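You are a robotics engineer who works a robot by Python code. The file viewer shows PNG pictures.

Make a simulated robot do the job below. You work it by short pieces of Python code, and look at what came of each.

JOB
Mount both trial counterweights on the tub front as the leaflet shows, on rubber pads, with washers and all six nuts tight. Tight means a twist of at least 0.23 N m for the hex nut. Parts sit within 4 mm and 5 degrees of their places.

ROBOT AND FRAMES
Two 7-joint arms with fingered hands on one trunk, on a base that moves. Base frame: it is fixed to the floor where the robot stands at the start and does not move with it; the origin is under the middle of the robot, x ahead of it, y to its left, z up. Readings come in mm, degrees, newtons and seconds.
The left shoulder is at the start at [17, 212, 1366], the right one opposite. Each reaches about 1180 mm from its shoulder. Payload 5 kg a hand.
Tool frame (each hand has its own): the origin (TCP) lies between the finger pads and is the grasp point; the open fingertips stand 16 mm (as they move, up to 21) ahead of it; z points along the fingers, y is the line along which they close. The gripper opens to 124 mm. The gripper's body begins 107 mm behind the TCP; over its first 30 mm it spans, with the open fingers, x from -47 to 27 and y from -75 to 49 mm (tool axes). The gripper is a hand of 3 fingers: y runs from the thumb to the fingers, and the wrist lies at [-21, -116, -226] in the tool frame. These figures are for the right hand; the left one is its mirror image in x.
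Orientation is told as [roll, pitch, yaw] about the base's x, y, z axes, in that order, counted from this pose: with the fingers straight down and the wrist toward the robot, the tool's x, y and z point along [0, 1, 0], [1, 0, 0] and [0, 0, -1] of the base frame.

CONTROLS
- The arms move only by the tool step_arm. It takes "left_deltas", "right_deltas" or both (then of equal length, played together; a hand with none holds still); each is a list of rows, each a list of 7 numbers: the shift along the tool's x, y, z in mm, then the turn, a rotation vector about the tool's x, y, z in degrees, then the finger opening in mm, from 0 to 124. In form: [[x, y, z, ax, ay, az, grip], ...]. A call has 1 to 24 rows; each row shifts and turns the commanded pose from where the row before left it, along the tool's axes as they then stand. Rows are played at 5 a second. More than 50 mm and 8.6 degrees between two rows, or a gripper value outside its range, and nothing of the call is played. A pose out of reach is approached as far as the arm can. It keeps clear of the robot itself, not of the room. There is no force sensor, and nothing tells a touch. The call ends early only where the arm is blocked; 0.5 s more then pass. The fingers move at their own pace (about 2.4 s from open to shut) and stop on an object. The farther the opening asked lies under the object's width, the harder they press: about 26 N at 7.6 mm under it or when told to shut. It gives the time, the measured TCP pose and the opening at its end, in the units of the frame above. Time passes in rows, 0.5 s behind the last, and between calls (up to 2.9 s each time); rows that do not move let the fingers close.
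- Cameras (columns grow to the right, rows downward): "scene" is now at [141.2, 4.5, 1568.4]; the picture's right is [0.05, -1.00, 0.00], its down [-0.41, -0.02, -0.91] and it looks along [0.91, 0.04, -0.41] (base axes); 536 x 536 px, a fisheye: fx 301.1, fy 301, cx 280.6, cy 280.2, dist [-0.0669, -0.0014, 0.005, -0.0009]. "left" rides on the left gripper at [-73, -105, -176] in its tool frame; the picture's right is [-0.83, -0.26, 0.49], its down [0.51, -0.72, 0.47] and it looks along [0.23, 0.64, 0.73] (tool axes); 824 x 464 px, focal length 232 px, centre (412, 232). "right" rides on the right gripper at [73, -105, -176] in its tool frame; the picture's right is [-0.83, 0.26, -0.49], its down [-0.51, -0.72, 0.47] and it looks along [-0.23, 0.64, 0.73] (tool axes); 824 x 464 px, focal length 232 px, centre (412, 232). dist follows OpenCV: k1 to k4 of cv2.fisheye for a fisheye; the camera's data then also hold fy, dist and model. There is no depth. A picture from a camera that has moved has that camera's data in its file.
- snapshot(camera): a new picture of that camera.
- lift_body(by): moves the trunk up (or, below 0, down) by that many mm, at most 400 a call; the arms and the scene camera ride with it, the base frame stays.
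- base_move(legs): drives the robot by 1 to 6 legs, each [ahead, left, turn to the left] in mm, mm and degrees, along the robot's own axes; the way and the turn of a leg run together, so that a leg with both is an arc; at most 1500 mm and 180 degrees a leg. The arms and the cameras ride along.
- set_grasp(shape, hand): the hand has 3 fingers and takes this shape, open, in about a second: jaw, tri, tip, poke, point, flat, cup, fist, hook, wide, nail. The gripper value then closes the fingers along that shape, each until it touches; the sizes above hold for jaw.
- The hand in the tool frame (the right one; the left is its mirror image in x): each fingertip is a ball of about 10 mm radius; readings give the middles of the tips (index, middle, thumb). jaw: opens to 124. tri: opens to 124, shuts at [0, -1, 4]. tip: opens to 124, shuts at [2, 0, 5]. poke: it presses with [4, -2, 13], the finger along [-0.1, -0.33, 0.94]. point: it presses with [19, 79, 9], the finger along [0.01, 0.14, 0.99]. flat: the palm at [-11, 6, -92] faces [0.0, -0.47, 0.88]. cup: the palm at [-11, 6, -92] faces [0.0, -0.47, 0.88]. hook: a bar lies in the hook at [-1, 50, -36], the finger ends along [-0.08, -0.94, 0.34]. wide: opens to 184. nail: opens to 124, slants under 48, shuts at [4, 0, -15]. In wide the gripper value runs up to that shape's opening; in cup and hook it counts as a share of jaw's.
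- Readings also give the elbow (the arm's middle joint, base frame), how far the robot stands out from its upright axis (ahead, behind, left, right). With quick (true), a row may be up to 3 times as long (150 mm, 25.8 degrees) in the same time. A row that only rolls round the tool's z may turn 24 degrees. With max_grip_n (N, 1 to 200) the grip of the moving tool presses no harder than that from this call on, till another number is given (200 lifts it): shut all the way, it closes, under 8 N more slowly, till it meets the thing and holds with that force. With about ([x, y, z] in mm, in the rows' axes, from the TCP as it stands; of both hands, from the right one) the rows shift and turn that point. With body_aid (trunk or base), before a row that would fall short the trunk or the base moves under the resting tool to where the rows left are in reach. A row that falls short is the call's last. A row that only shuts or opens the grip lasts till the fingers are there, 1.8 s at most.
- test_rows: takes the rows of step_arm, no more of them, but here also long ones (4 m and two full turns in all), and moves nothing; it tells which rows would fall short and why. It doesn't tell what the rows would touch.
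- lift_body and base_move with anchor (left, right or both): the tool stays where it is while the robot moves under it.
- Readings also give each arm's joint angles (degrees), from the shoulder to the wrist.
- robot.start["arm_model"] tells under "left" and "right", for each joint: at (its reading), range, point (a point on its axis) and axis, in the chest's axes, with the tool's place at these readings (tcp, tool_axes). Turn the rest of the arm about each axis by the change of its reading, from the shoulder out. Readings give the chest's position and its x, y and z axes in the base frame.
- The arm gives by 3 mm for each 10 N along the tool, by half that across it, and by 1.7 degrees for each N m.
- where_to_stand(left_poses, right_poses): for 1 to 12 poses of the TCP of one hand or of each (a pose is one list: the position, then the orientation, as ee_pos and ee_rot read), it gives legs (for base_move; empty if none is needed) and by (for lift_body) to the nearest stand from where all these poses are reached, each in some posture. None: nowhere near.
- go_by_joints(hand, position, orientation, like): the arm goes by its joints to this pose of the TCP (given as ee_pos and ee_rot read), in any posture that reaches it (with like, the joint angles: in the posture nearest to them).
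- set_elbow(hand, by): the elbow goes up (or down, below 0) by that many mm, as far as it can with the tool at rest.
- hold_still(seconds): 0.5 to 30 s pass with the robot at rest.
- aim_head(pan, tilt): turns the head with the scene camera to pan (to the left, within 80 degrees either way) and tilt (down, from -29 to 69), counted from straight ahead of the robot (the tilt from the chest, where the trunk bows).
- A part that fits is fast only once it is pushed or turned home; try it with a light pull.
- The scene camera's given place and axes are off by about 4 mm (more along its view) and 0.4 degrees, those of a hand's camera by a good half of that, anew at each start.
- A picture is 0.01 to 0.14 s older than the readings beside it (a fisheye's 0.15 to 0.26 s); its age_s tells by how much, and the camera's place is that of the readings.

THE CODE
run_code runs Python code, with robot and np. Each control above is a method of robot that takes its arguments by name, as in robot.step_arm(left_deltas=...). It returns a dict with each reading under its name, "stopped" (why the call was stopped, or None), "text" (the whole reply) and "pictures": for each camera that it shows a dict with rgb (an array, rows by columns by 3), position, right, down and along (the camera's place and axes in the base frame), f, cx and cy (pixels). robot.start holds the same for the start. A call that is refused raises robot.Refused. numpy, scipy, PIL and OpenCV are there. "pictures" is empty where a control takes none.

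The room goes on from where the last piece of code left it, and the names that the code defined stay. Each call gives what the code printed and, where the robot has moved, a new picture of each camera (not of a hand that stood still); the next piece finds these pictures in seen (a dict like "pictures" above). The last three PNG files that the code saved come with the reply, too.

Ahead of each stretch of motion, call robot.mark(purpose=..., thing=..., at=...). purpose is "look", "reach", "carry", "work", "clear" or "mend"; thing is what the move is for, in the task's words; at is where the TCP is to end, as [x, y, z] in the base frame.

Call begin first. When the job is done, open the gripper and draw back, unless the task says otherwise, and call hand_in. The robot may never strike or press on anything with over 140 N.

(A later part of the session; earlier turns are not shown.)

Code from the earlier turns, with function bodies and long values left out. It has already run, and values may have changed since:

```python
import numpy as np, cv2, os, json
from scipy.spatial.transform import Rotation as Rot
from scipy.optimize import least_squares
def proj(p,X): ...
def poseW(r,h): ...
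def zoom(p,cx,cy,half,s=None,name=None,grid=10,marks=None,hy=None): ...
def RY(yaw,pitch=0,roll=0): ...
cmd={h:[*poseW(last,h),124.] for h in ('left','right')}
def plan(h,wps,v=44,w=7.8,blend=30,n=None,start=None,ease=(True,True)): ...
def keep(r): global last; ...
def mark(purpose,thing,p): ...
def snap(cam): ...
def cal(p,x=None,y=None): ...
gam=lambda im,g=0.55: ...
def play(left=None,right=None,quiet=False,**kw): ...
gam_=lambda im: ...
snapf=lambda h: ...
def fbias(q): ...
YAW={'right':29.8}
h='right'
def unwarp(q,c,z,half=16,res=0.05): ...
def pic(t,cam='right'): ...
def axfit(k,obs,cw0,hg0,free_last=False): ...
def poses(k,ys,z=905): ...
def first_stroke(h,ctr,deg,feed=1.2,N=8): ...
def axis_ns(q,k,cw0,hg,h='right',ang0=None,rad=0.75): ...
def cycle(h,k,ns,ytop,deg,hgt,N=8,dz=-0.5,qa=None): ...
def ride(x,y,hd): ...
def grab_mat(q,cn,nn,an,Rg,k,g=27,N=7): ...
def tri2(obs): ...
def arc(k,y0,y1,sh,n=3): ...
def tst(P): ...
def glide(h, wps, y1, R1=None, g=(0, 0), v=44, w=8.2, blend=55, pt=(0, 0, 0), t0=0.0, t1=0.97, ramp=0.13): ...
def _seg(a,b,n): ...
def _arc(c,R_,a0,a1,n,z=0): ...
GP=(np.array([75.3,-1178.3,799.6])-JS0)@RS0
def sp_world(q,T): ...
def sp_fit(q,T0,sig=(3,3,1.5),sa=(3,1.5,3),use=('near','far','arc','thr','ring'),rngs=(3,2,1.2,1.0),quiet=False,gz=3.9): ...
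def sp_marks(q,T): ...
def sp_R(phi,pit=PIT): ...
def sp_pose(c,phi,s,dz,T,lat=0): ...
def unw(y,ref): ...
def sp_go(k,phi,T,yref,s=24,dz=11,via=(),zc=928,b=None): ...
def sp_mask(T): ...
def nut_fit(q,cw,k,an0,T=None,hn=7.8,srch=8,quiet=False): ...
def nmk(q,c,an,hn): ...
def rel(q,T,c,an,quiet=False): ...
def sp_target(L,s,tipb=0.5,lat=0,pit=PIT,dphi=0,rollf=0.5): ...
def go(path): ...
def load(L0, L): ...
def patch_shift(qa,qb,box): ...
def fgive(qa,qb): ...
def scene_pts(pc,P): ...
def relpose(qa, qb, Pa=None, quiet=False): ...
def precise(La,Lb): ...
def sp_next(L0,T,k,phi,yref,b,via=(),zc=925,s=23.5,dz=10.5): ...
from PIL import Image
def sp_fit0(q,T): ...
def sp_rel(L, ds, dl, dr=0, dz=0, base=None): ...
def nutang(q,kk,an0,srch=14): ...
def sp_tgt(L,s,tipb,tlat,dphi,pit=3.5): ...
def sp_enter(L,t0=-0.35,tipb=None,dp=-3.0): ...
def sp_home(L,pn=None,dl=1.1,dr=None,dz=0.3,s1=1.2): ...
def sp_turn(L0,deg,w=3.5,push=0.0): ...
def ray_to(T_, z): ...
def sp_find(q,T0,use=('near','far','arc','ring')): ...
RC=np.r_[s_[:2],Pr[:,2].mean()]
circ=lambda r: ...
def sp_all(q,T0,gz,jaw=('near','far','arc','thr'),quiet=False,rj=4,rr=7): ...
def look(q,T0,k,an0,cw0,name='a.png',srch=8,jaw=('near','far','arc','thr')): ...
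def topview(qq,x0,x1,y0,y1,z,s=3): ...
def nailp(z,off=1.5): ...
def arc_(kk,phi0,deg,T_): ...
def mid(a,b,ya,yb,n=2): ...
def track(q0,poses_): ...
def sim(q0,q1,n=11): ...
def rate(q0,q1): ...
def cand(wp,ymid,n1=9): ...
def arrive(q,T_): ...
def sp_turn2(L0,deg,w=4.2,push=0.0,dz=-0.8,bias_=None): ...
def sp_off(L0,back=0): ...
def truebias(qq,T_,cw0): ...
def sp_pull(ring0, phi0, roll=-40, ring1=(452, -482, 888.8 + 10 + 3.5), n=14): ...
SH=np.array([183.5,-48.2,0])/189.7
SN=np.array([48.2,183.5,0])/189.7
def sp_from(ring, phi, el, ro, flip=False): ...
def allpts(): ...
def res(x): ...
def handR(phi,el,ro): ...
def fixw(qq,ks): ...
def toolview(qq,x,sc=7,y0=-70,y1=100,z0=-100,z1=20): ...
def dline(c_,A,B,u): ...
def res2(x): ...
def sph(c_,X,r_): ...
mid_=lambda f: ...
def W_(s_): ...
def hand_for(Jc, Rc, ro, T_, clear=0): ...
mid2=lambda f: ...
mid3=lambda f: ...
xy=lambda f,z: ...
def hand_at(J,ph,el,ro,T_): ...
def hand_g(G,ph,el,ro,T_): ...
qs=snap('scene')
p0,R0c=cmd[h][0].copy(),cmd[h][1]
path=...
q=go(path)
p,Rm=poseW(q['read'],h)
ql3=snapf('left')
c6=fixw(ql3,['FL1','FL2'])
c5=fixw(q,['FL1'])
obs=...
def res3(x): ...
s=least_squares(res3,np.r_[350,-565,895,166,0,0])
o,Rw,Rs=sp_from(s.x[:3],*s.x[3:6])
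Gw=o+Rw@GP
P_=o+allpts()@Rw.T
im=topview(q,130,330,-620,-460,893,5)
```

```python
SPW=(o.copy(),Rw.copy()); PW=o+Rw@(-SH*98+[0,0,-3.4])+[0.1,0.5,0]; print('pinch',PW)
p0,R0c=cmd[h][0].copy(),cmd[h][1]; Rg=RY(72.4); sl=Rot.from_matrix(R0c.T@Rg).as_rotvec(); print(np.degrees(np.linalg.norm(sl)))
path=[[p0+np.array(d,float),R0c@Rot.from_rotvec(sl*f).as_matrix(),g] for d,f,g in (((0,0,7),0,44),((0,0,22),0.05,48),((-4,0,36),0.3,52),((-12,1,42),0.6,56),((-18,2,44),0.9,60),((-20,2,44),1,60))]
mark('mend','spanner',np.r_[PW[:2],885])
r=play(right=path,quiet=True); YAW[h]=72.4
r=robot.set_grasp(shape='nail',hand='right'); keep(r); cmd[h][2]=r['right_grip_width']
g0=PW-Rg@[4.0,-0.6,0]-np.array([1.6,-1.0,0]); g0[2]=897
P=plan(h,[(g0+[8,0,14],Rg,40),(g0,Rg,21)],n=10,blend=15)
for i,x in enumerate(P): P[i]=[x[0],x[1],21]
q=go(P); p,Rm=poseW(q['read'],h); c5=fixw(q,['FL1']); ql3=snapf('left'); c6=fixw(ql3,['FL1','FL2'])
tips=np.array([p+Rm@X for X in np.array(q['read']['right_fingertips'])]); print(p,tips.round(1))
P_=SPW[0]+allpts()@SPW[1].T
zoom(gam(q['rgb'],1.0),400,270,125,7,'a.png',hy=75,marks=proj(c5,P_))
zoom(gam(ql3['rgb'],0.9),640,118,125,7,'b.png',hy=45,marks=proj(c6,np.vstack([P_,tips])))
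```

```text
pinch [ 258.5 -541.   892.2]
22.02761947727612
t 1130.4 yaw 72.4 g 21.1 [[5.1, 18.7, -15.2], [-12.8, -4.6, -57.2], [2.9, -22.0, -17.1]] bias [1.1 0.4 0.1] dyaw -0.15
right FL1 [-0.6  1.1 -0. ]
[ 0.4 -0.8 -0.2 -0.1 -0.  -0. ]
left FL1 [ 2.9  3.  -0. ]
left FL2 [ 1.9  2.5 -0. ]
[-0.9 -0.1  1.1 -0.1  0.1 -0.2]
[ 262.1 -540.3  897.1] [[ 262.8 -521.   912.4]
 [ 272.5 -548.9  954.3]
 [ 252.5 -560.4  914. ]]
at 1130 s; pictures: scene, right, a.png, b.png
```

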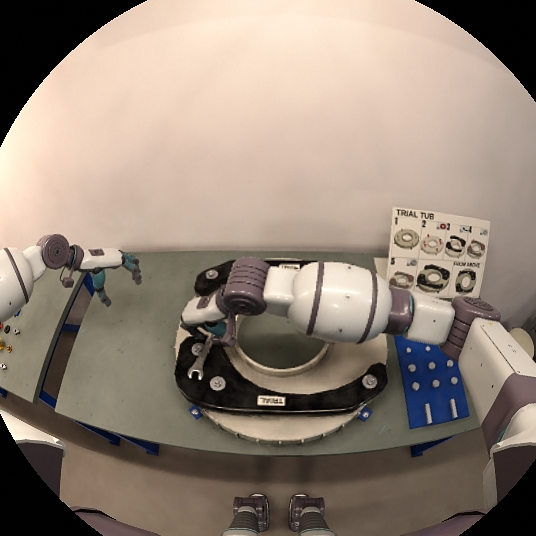

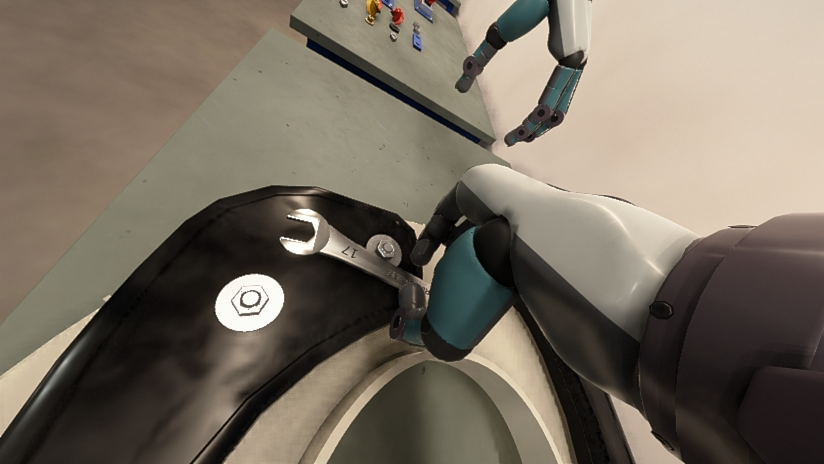

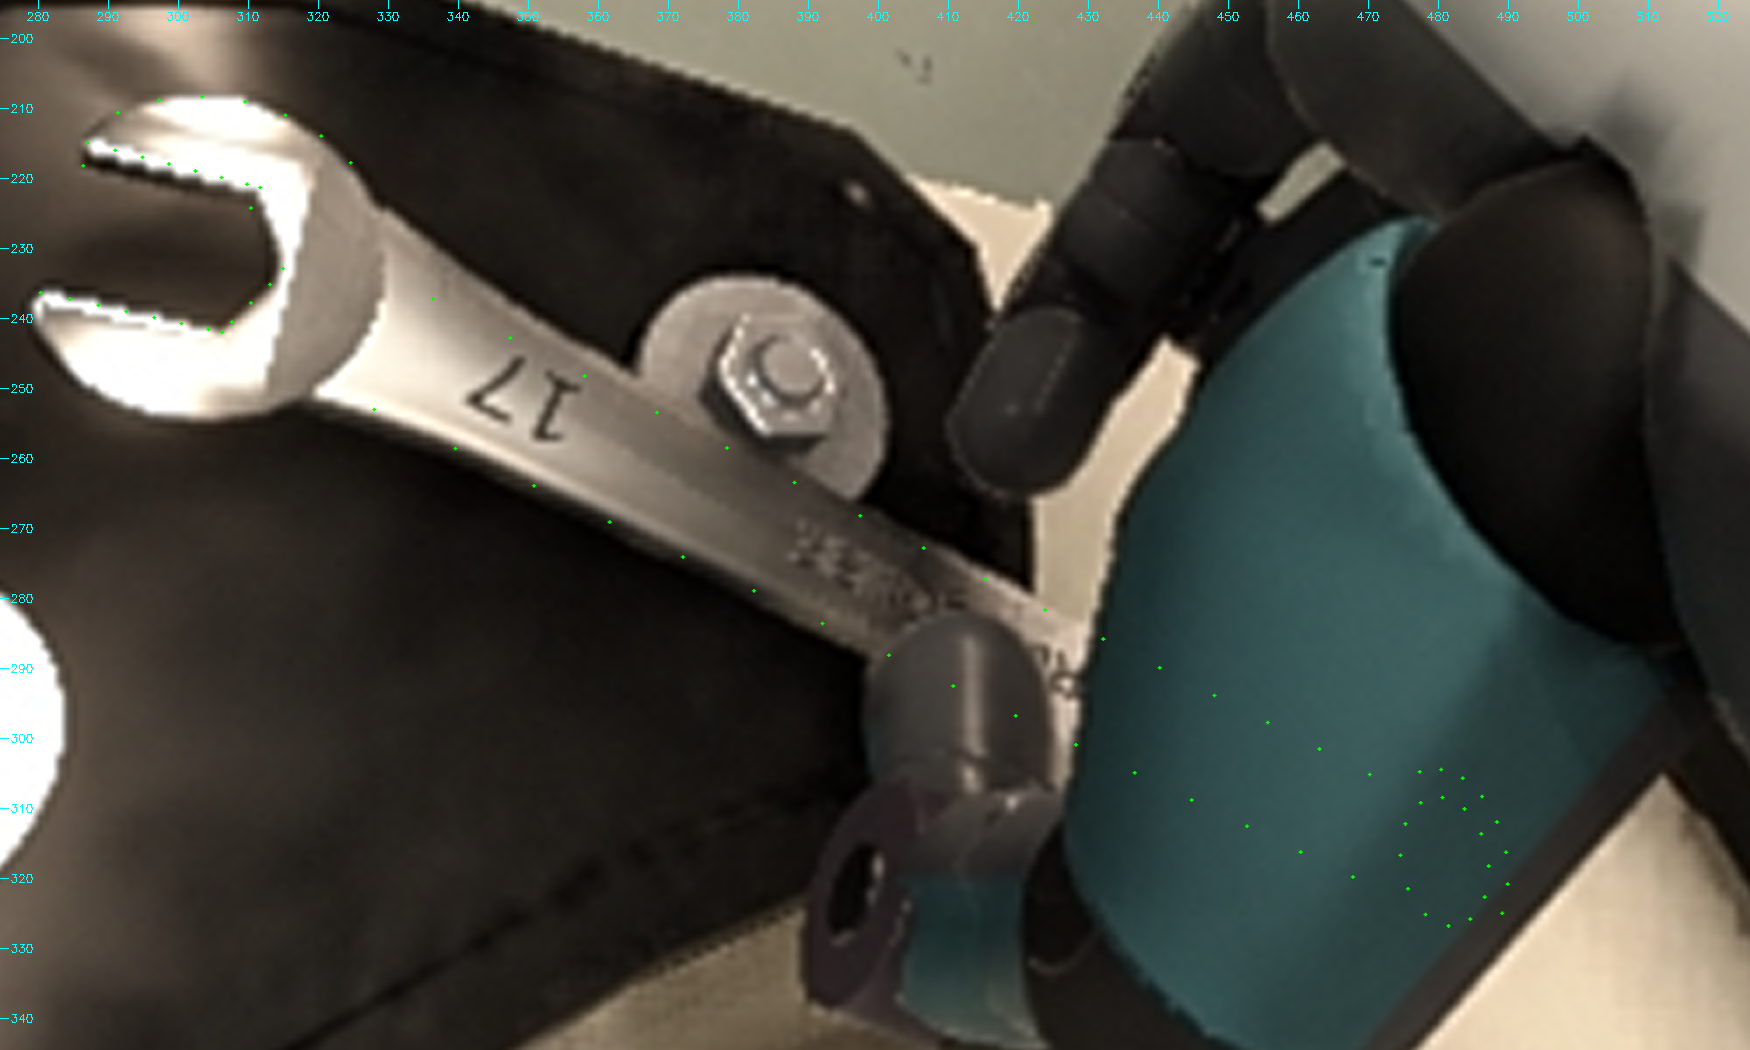

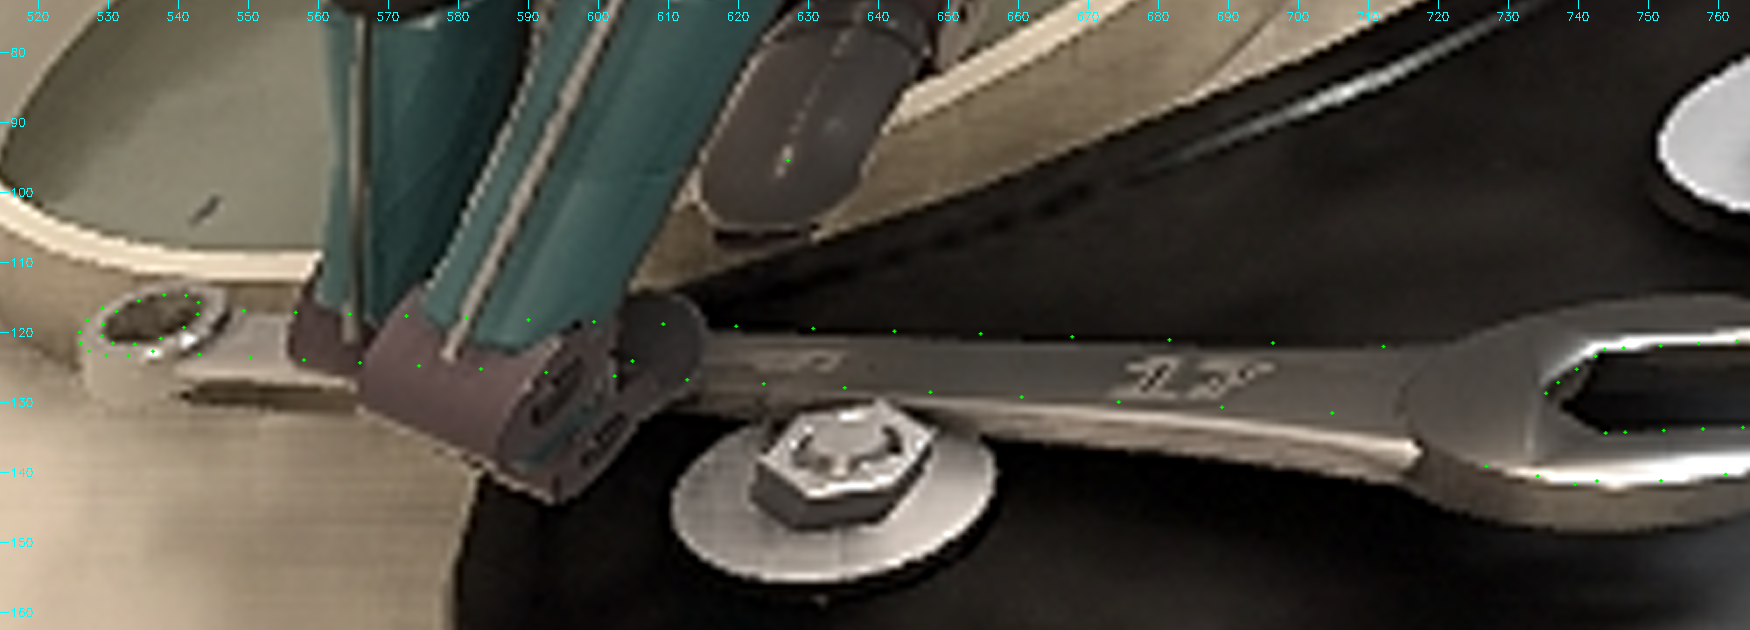

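```python
g2=cmd[h][0]+[0.5,0.6,0]; g2[2]=882.6
mark('mend','spanner',g2)
r=play(right=[[g2+[0,0,z],Rg,24.3] for z in (10,5,1.8,0)],quiet=True); print('down',np.round(poseW(r,h)[0],1),r['right_fingertips'],r['right_grip_width']); qb=snapf(h); qlb=snapf('left')
r=play(right=[[g2,Rg,0]],max_grip_n=7,quiet=True); q=snapf(h); print('shut',r['t'],r['right_grip_width'],r['right_fingertips'],np.round(poseW(r,h)[0],1),fbias(q)); ql3=snapf('left')
Image.fromarray(np.vstack([zoom(gam(x['rgb'],0.9),385,260,125,7,hy=62) for x in (qb,q)])).save('a.png')
Image.fromarray(np.vstack([zoom(gam(x['rgb'],0.9),655,128,135,7,hy=42) for x in (qlb,ql3)])).save('b.png')
```

```text
down [ 262.1 -541.6  883.3] [[4.0, 21.9, -14.6], [-12.0, -5.0, -57.4], [3.2, -22.4, -17.5]] 25.0
shut 1132.8 5.8 [[5.9, 9.9, -13.6], [-11.5, -4.5, -56.1], [2.3, -20.8, -15.6]] [ 261.7 -541.8  883.8] [ 0.3 -1.1  0.9]
at 1133 s; pictures: scene, right, a.png, b.png
```

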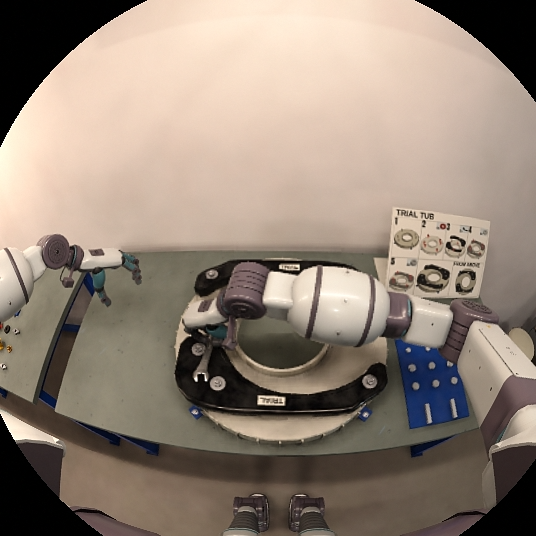

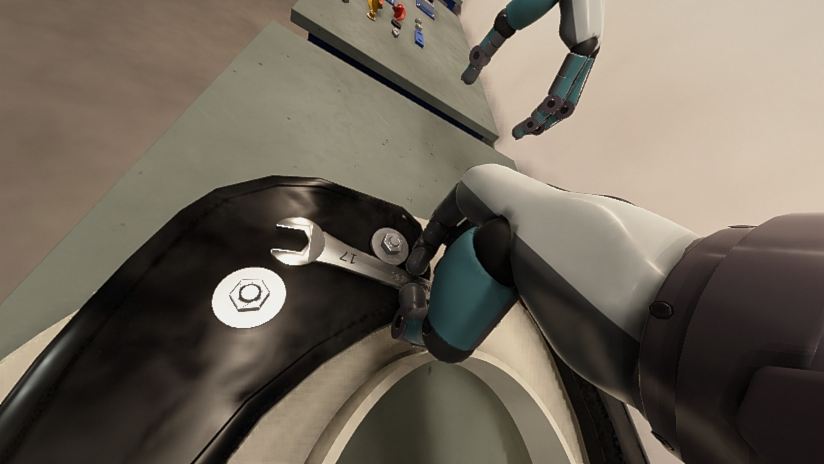

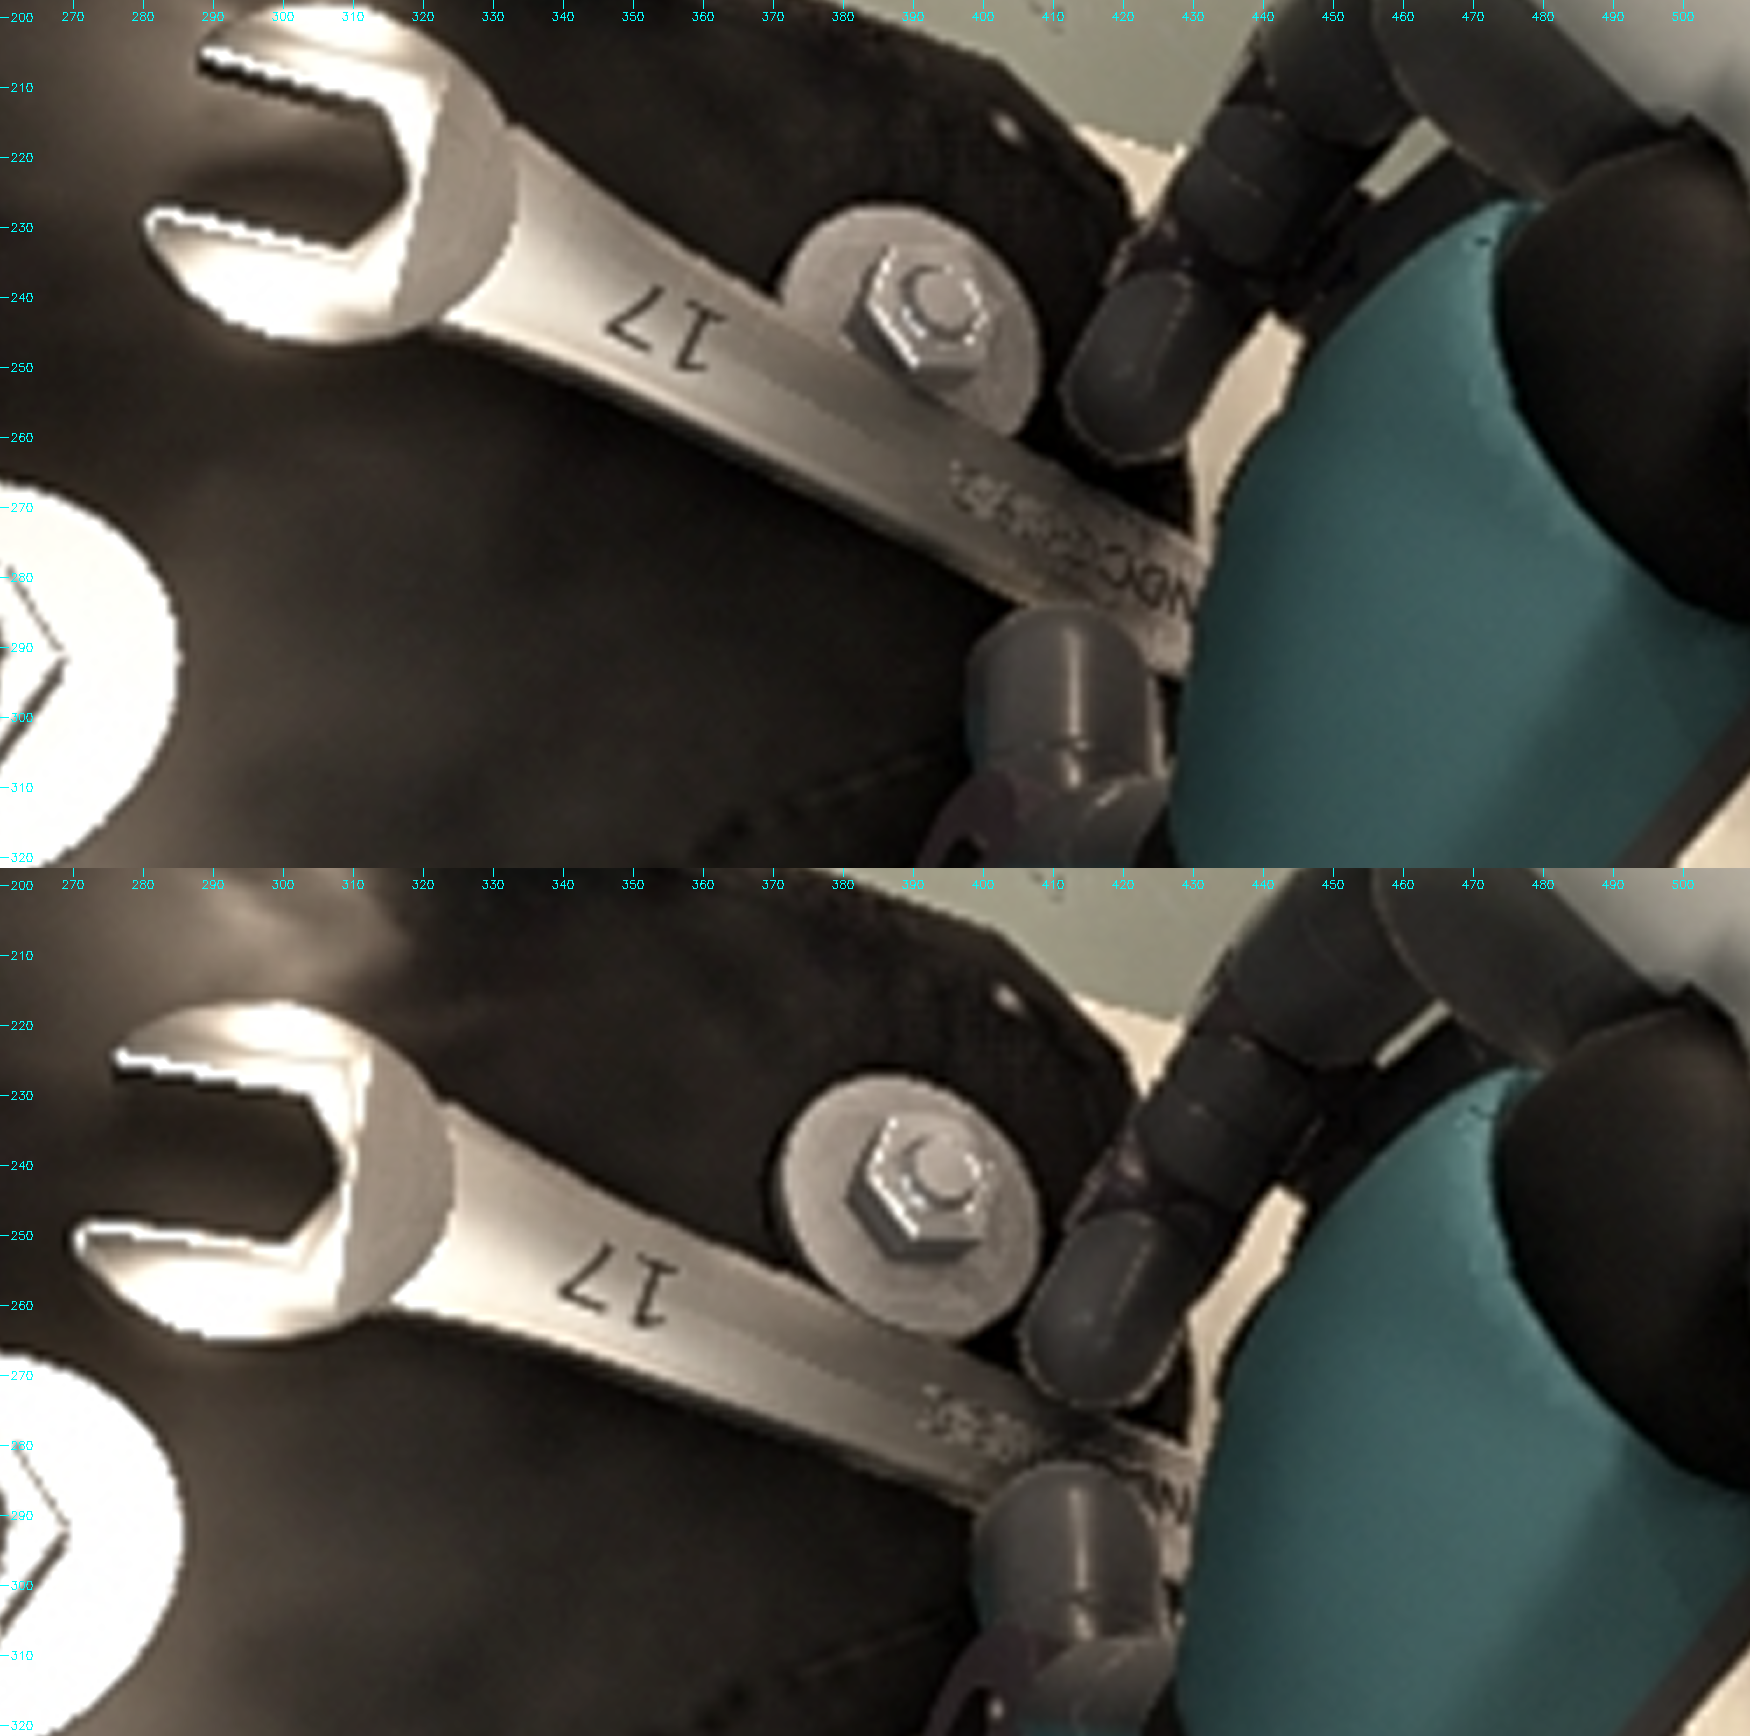

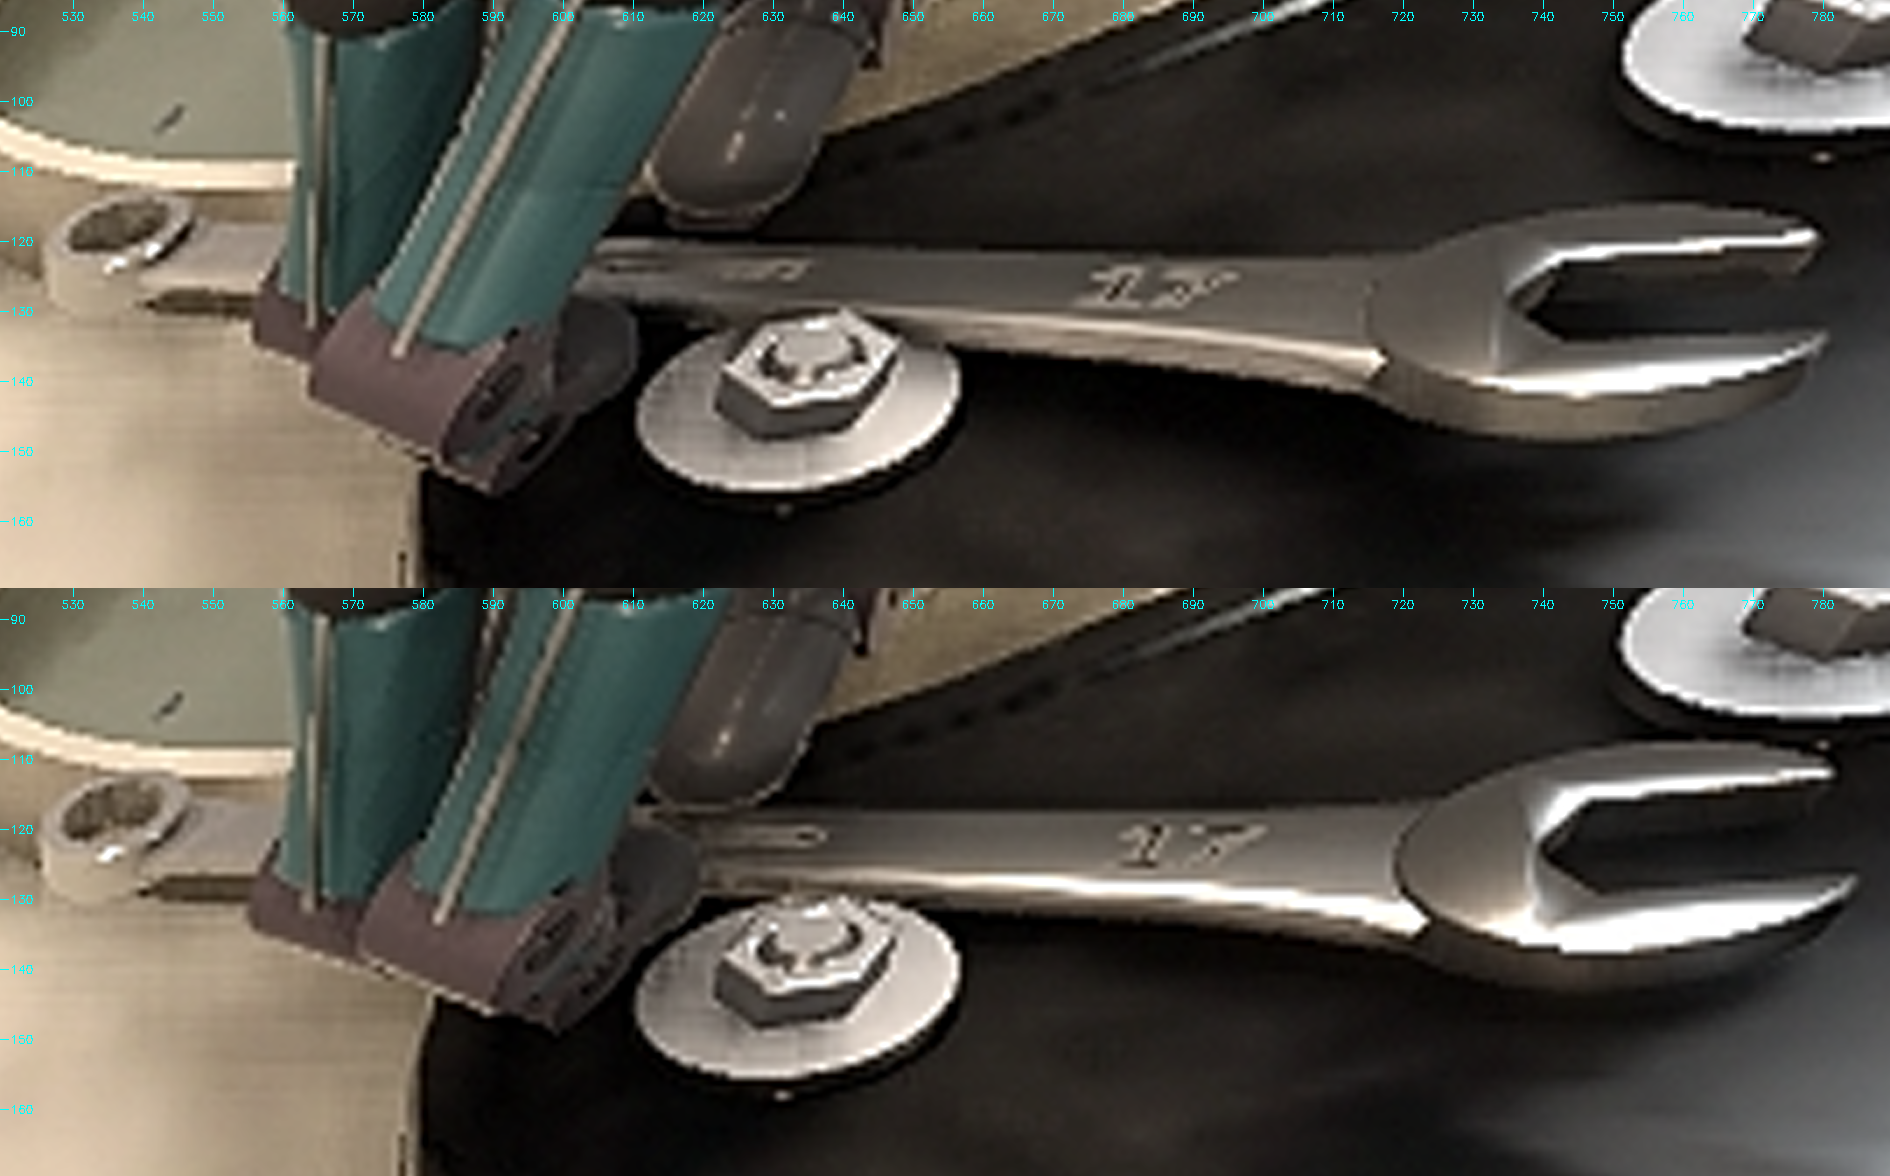

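```python
qa=q; mark('mend','spanner',g2+[0,0,15])
r=play(right=[[g2+[0,0,z],Rg,0] for z in (1.5,5.5,11,15)],max_grip_n=10,quiet=True); q=snapf(h); p,Rm=poseW(q['read'],h); print(r['t'],r['right_grip_width'],r['right_fingertips'],p.round(1),fbias(q)); ql3=snapf('left'); c6=fixw(ql3,['FL1','FL2']); c5=fixw(q,['FL1','FL2'])
zoom(gam(q['rgb'],1.0),385,275,125,7,'a.png',hy=68)
zoom(gam(ql3['rgb'],0.9),660,112,135,7,'b.png',hy=45)
```

```text
1134.1 0.0 [[7.5, 3.3, -15.5], [-13.1, -5.6, -65.5], [2.9, -10.7, -17.0]] [ 262.5 -541.5  897.1] [ 1.1 -1.5 -0.5]
left FL1 [ 3.  3. -0.]
left FL2 [ 2.   2.9 -0. ]
[-1.  -0.5  1.  -0.1  0.1 -0.2]
right FL1 [ 0.1 -0.6 -0. ]
right FL2 [-0.4 -0.8 -0. ]
[-0.   0.3  0.6  0.  -0.  -0. ]
at 1134 s; pictures: scene, right, a.png, b.png
```

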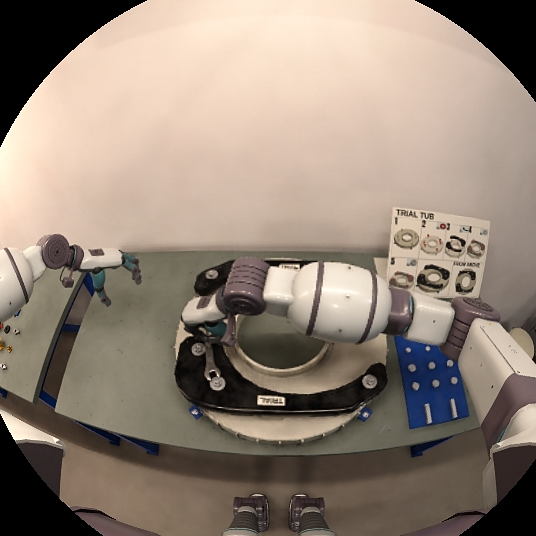

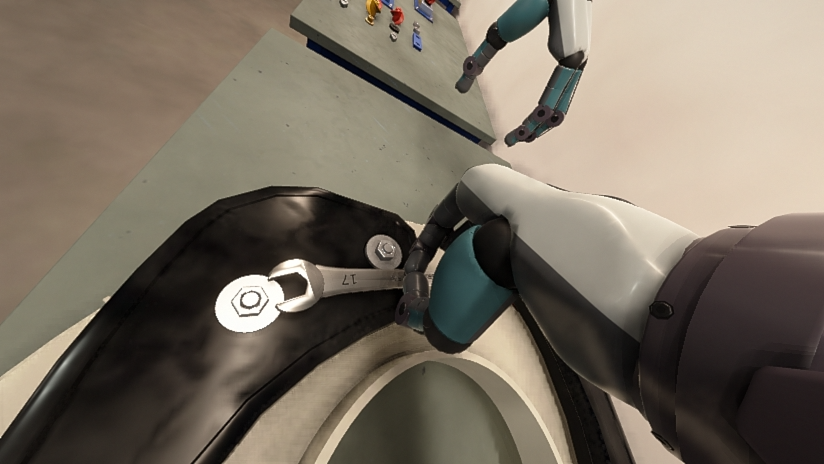

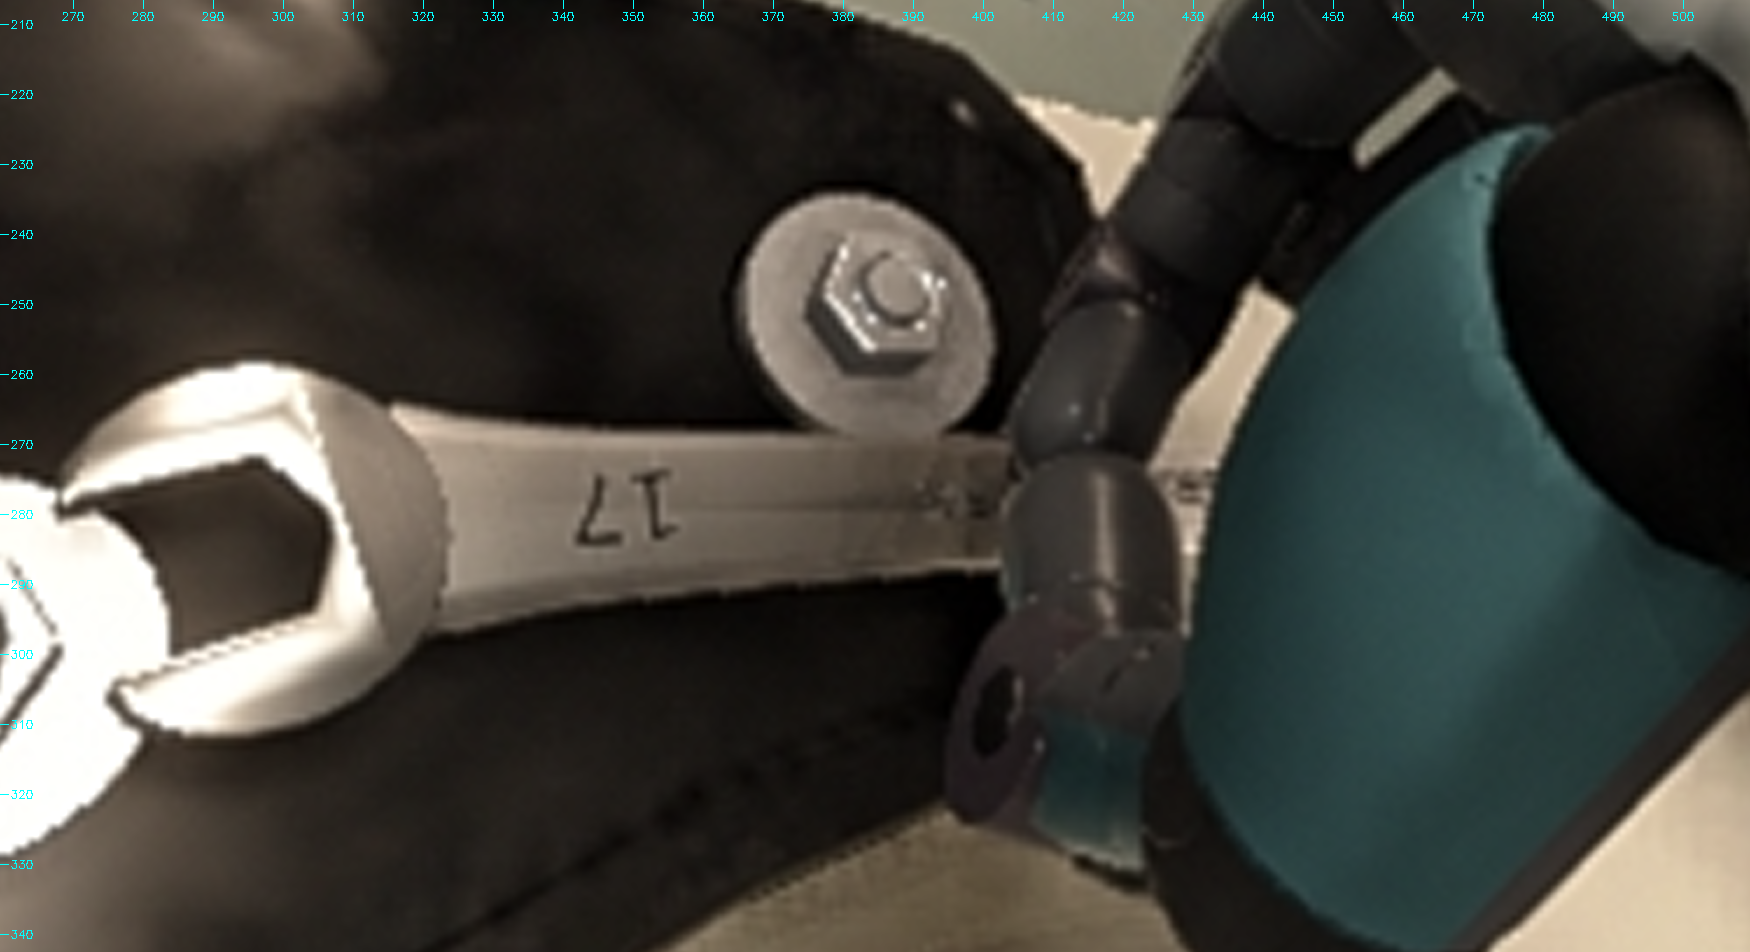

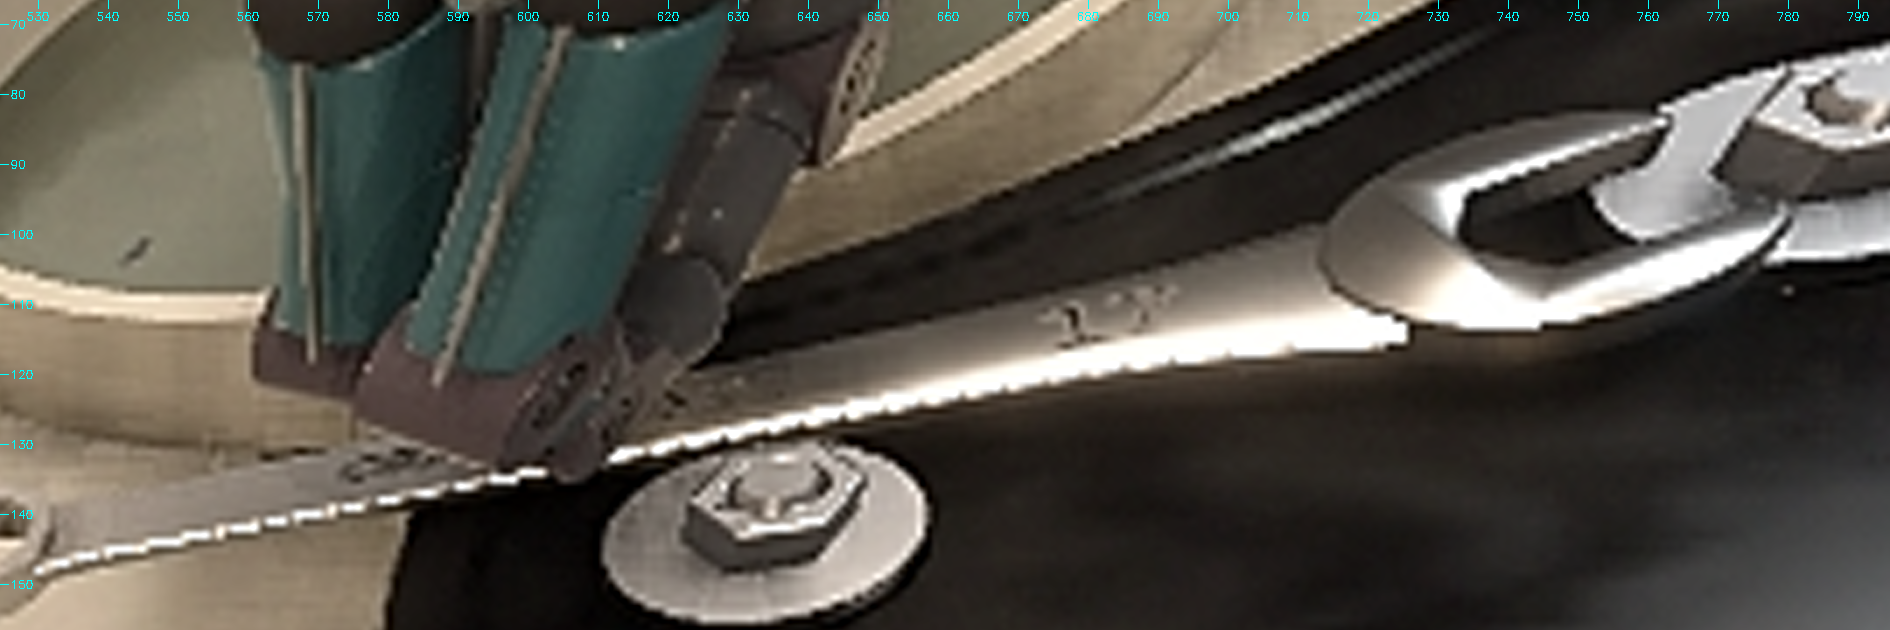

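```python
obs=[(c6,[12.9,-8.8,0],(780.5,96)),(c6,[12.9,8.8,0],(762.5,83.7)),(c6,[-4.9,8.8,0],(733.5,95)),(c6,[-4.9,-8.8,0],(745,105)),(c5,[-4.9,8.8,0],(304.5,293.3)),(c5,[-4.9,-8.8,0],(297,271.7)),(c5,[12.9,8.8,0],(275.5,304)),(c5,[12.9,-8.8,0],(268.5,279))]
def res3(x):
    o,Rw,_=sp_from(x[:3],*x[3:6]); e=[proj(c_,o+Rw@np.array(P,float))-u_ for c_,P,u_ in obs]
    def L(sg,z,a=60,b=165): return o+Rw@(-SH*a+SN*sg*W_(a)+[0,0,z]),o+Rw@(-SH*b+SN*sg*W_(b)+[0,0,z])
    e.append([dline(c5,*L(-1,-2),(400,268.7)),dline(c5,*L(-1,-2),(365,268)),dline(c5,*L(1,-4),(398,288.3)),dline(c5,*L(1,-4),(360,291.7)),dline(c6,*L(-1,-1.5),(540,145.7)),dline(c6,*L(-1,-1.5),(650,124.3)),dline(c6,*L(1,-1.5),(545,136.3))])
    return np.concatenate(e)
s=least_squares(res3,np.r_[350,-520,895,195,0,0]); print(s.x,s.fun.round(1).tolist())
o,Rw,Rs=sp_from(s.x[:3],*s.x[3:6]); Gw=o+Rw@GP; print('jaw',o,'GP',Gw)
P_=o+allpts()@Rw.T
for a in (0,70,86,95,105,150,190): print(a,(o+Rw@(-SH*a+[0,0,-3.4])).round(1))
for X in np.array(q['read']['right_fingertips']): print((p+Rm@X).round(1))
zoom(gam(q['rgb'],1.0),385,285,125,7,'a.png',hy=50,marks=proj(c5,P_))
zoom(gam(ql3['rgb'],0.9),645,120,150,6,'b.png',hy=48,marks=proj(c6,P_))
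```

```text
[ 350.7 -511.1  895.8  195.3   -0.9    1.2] [-2.0, -0.7, 0.7, 0.8, 0.2, -0.5, 2.1, 0.4, 0.2, 0.5, -0.1, -0.5, 0.8, -0.5, 0.2, -0.1, 0.1, -1.3, 1.1, -0.8, -1.0, 0.7, 0.7]
jaw [ 167.7 -561.3  897.3] GP [ 250.5 -537.8  892.8]
0 [ 167.7 -561.3  893.9]
70 [ 235.2 -542.9  892.8]
86 [ 250.6 -538.6  892.6]
95 [ 259.3 -536.3  892.4]
105 [ 269.  -533.6  892.3]
150 [ 312.4 -521.7  891.6]
190 [ 351.  -511.2  890.9]
[ 256.3 -536.2  912.6]
[ 272.9 -551.1  962.7]
[ 256.4 -550.9  914.1]
at 1134 s; pictures: a.png, b.png
```

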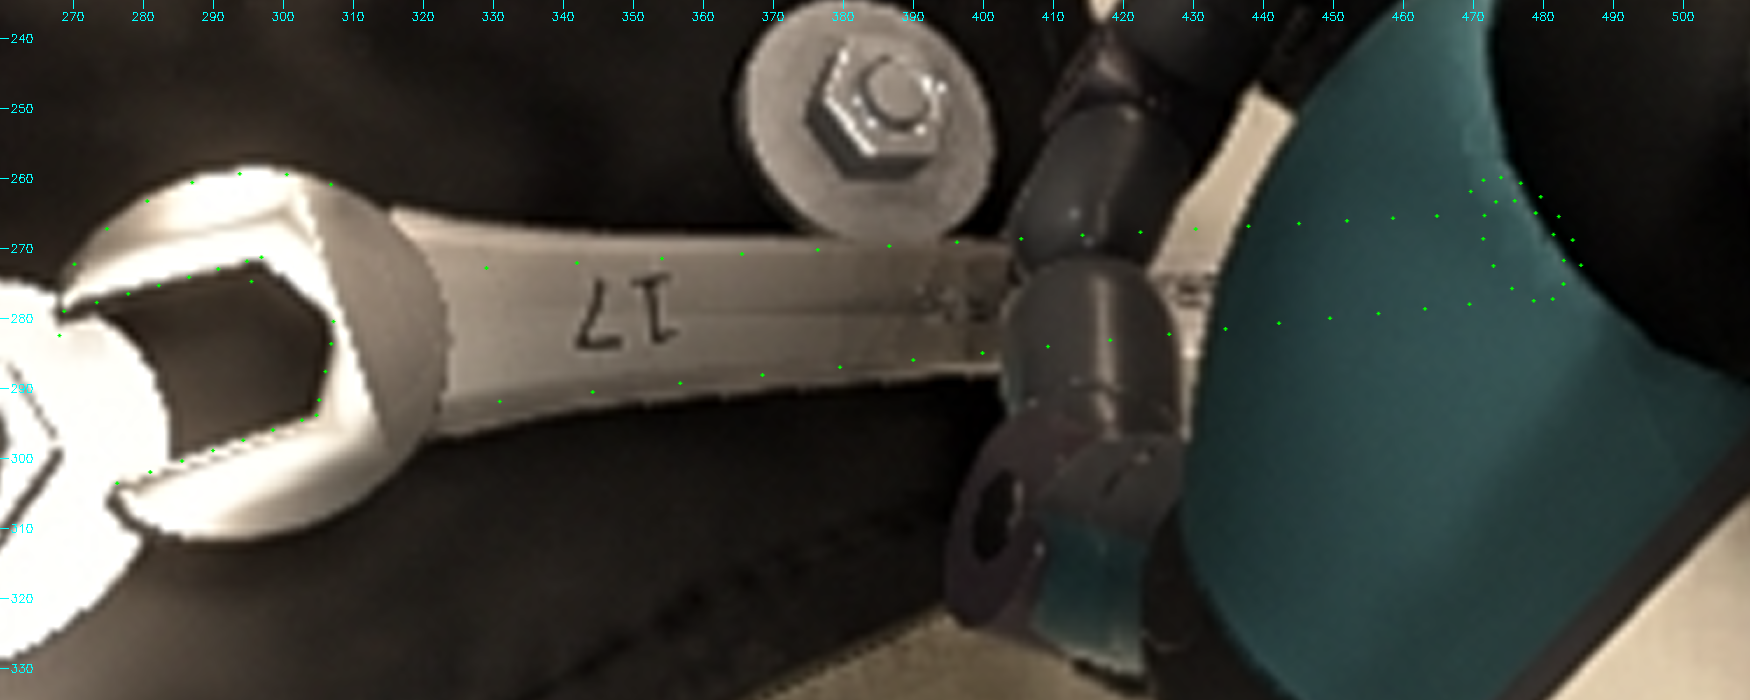

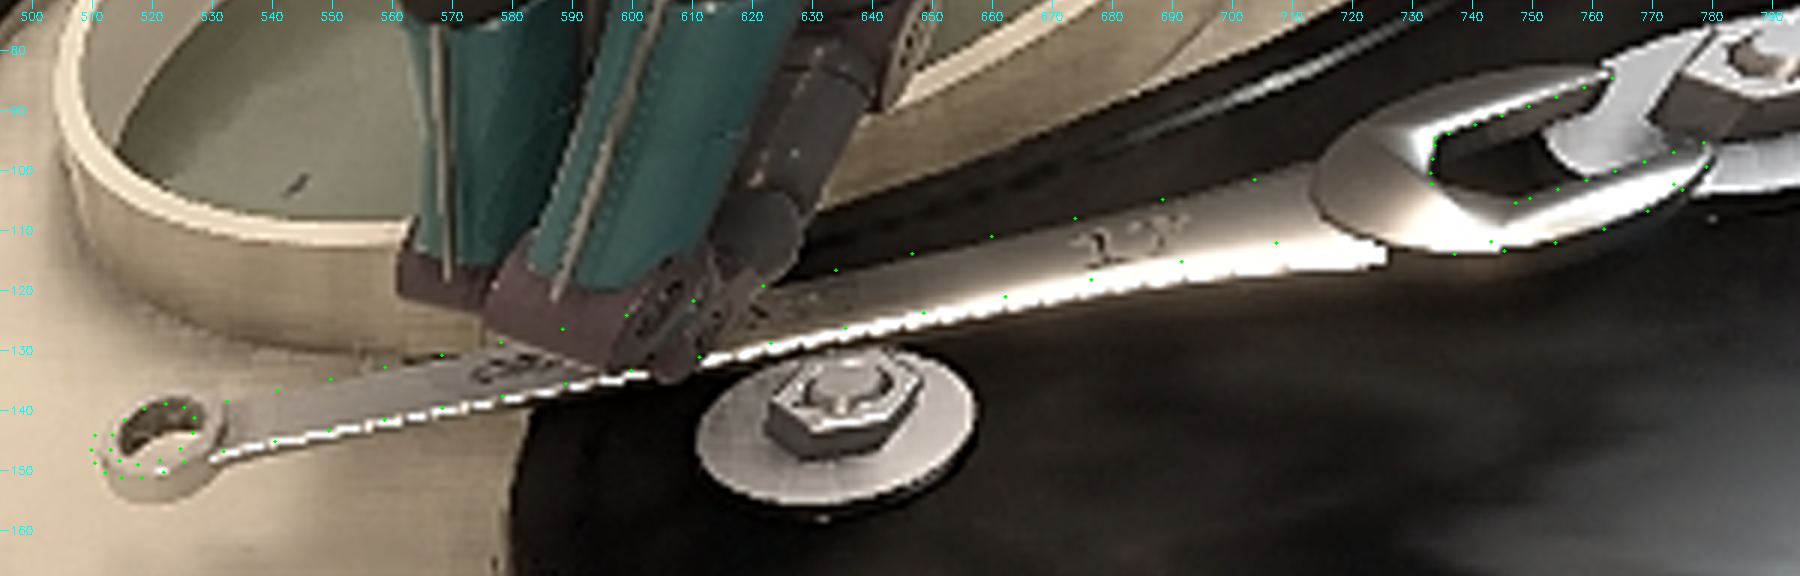

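```python
q=snapf(h); ql3=snapf('left')
a_=zoom(gam(ql3['rgb'],0.55),762,98,55,16,'a.png',hy=28)
b_=zoom(gam(q['rgb'],1.4),275,290,55,16,'b.png',hy=38)
qs=snap('scene'); zoom(gam_(qs['rgb']),213,375,22,20,'c.png',hy=22)
```

```text
at 1134 s; pictures: a.png, b.png, c.png
```

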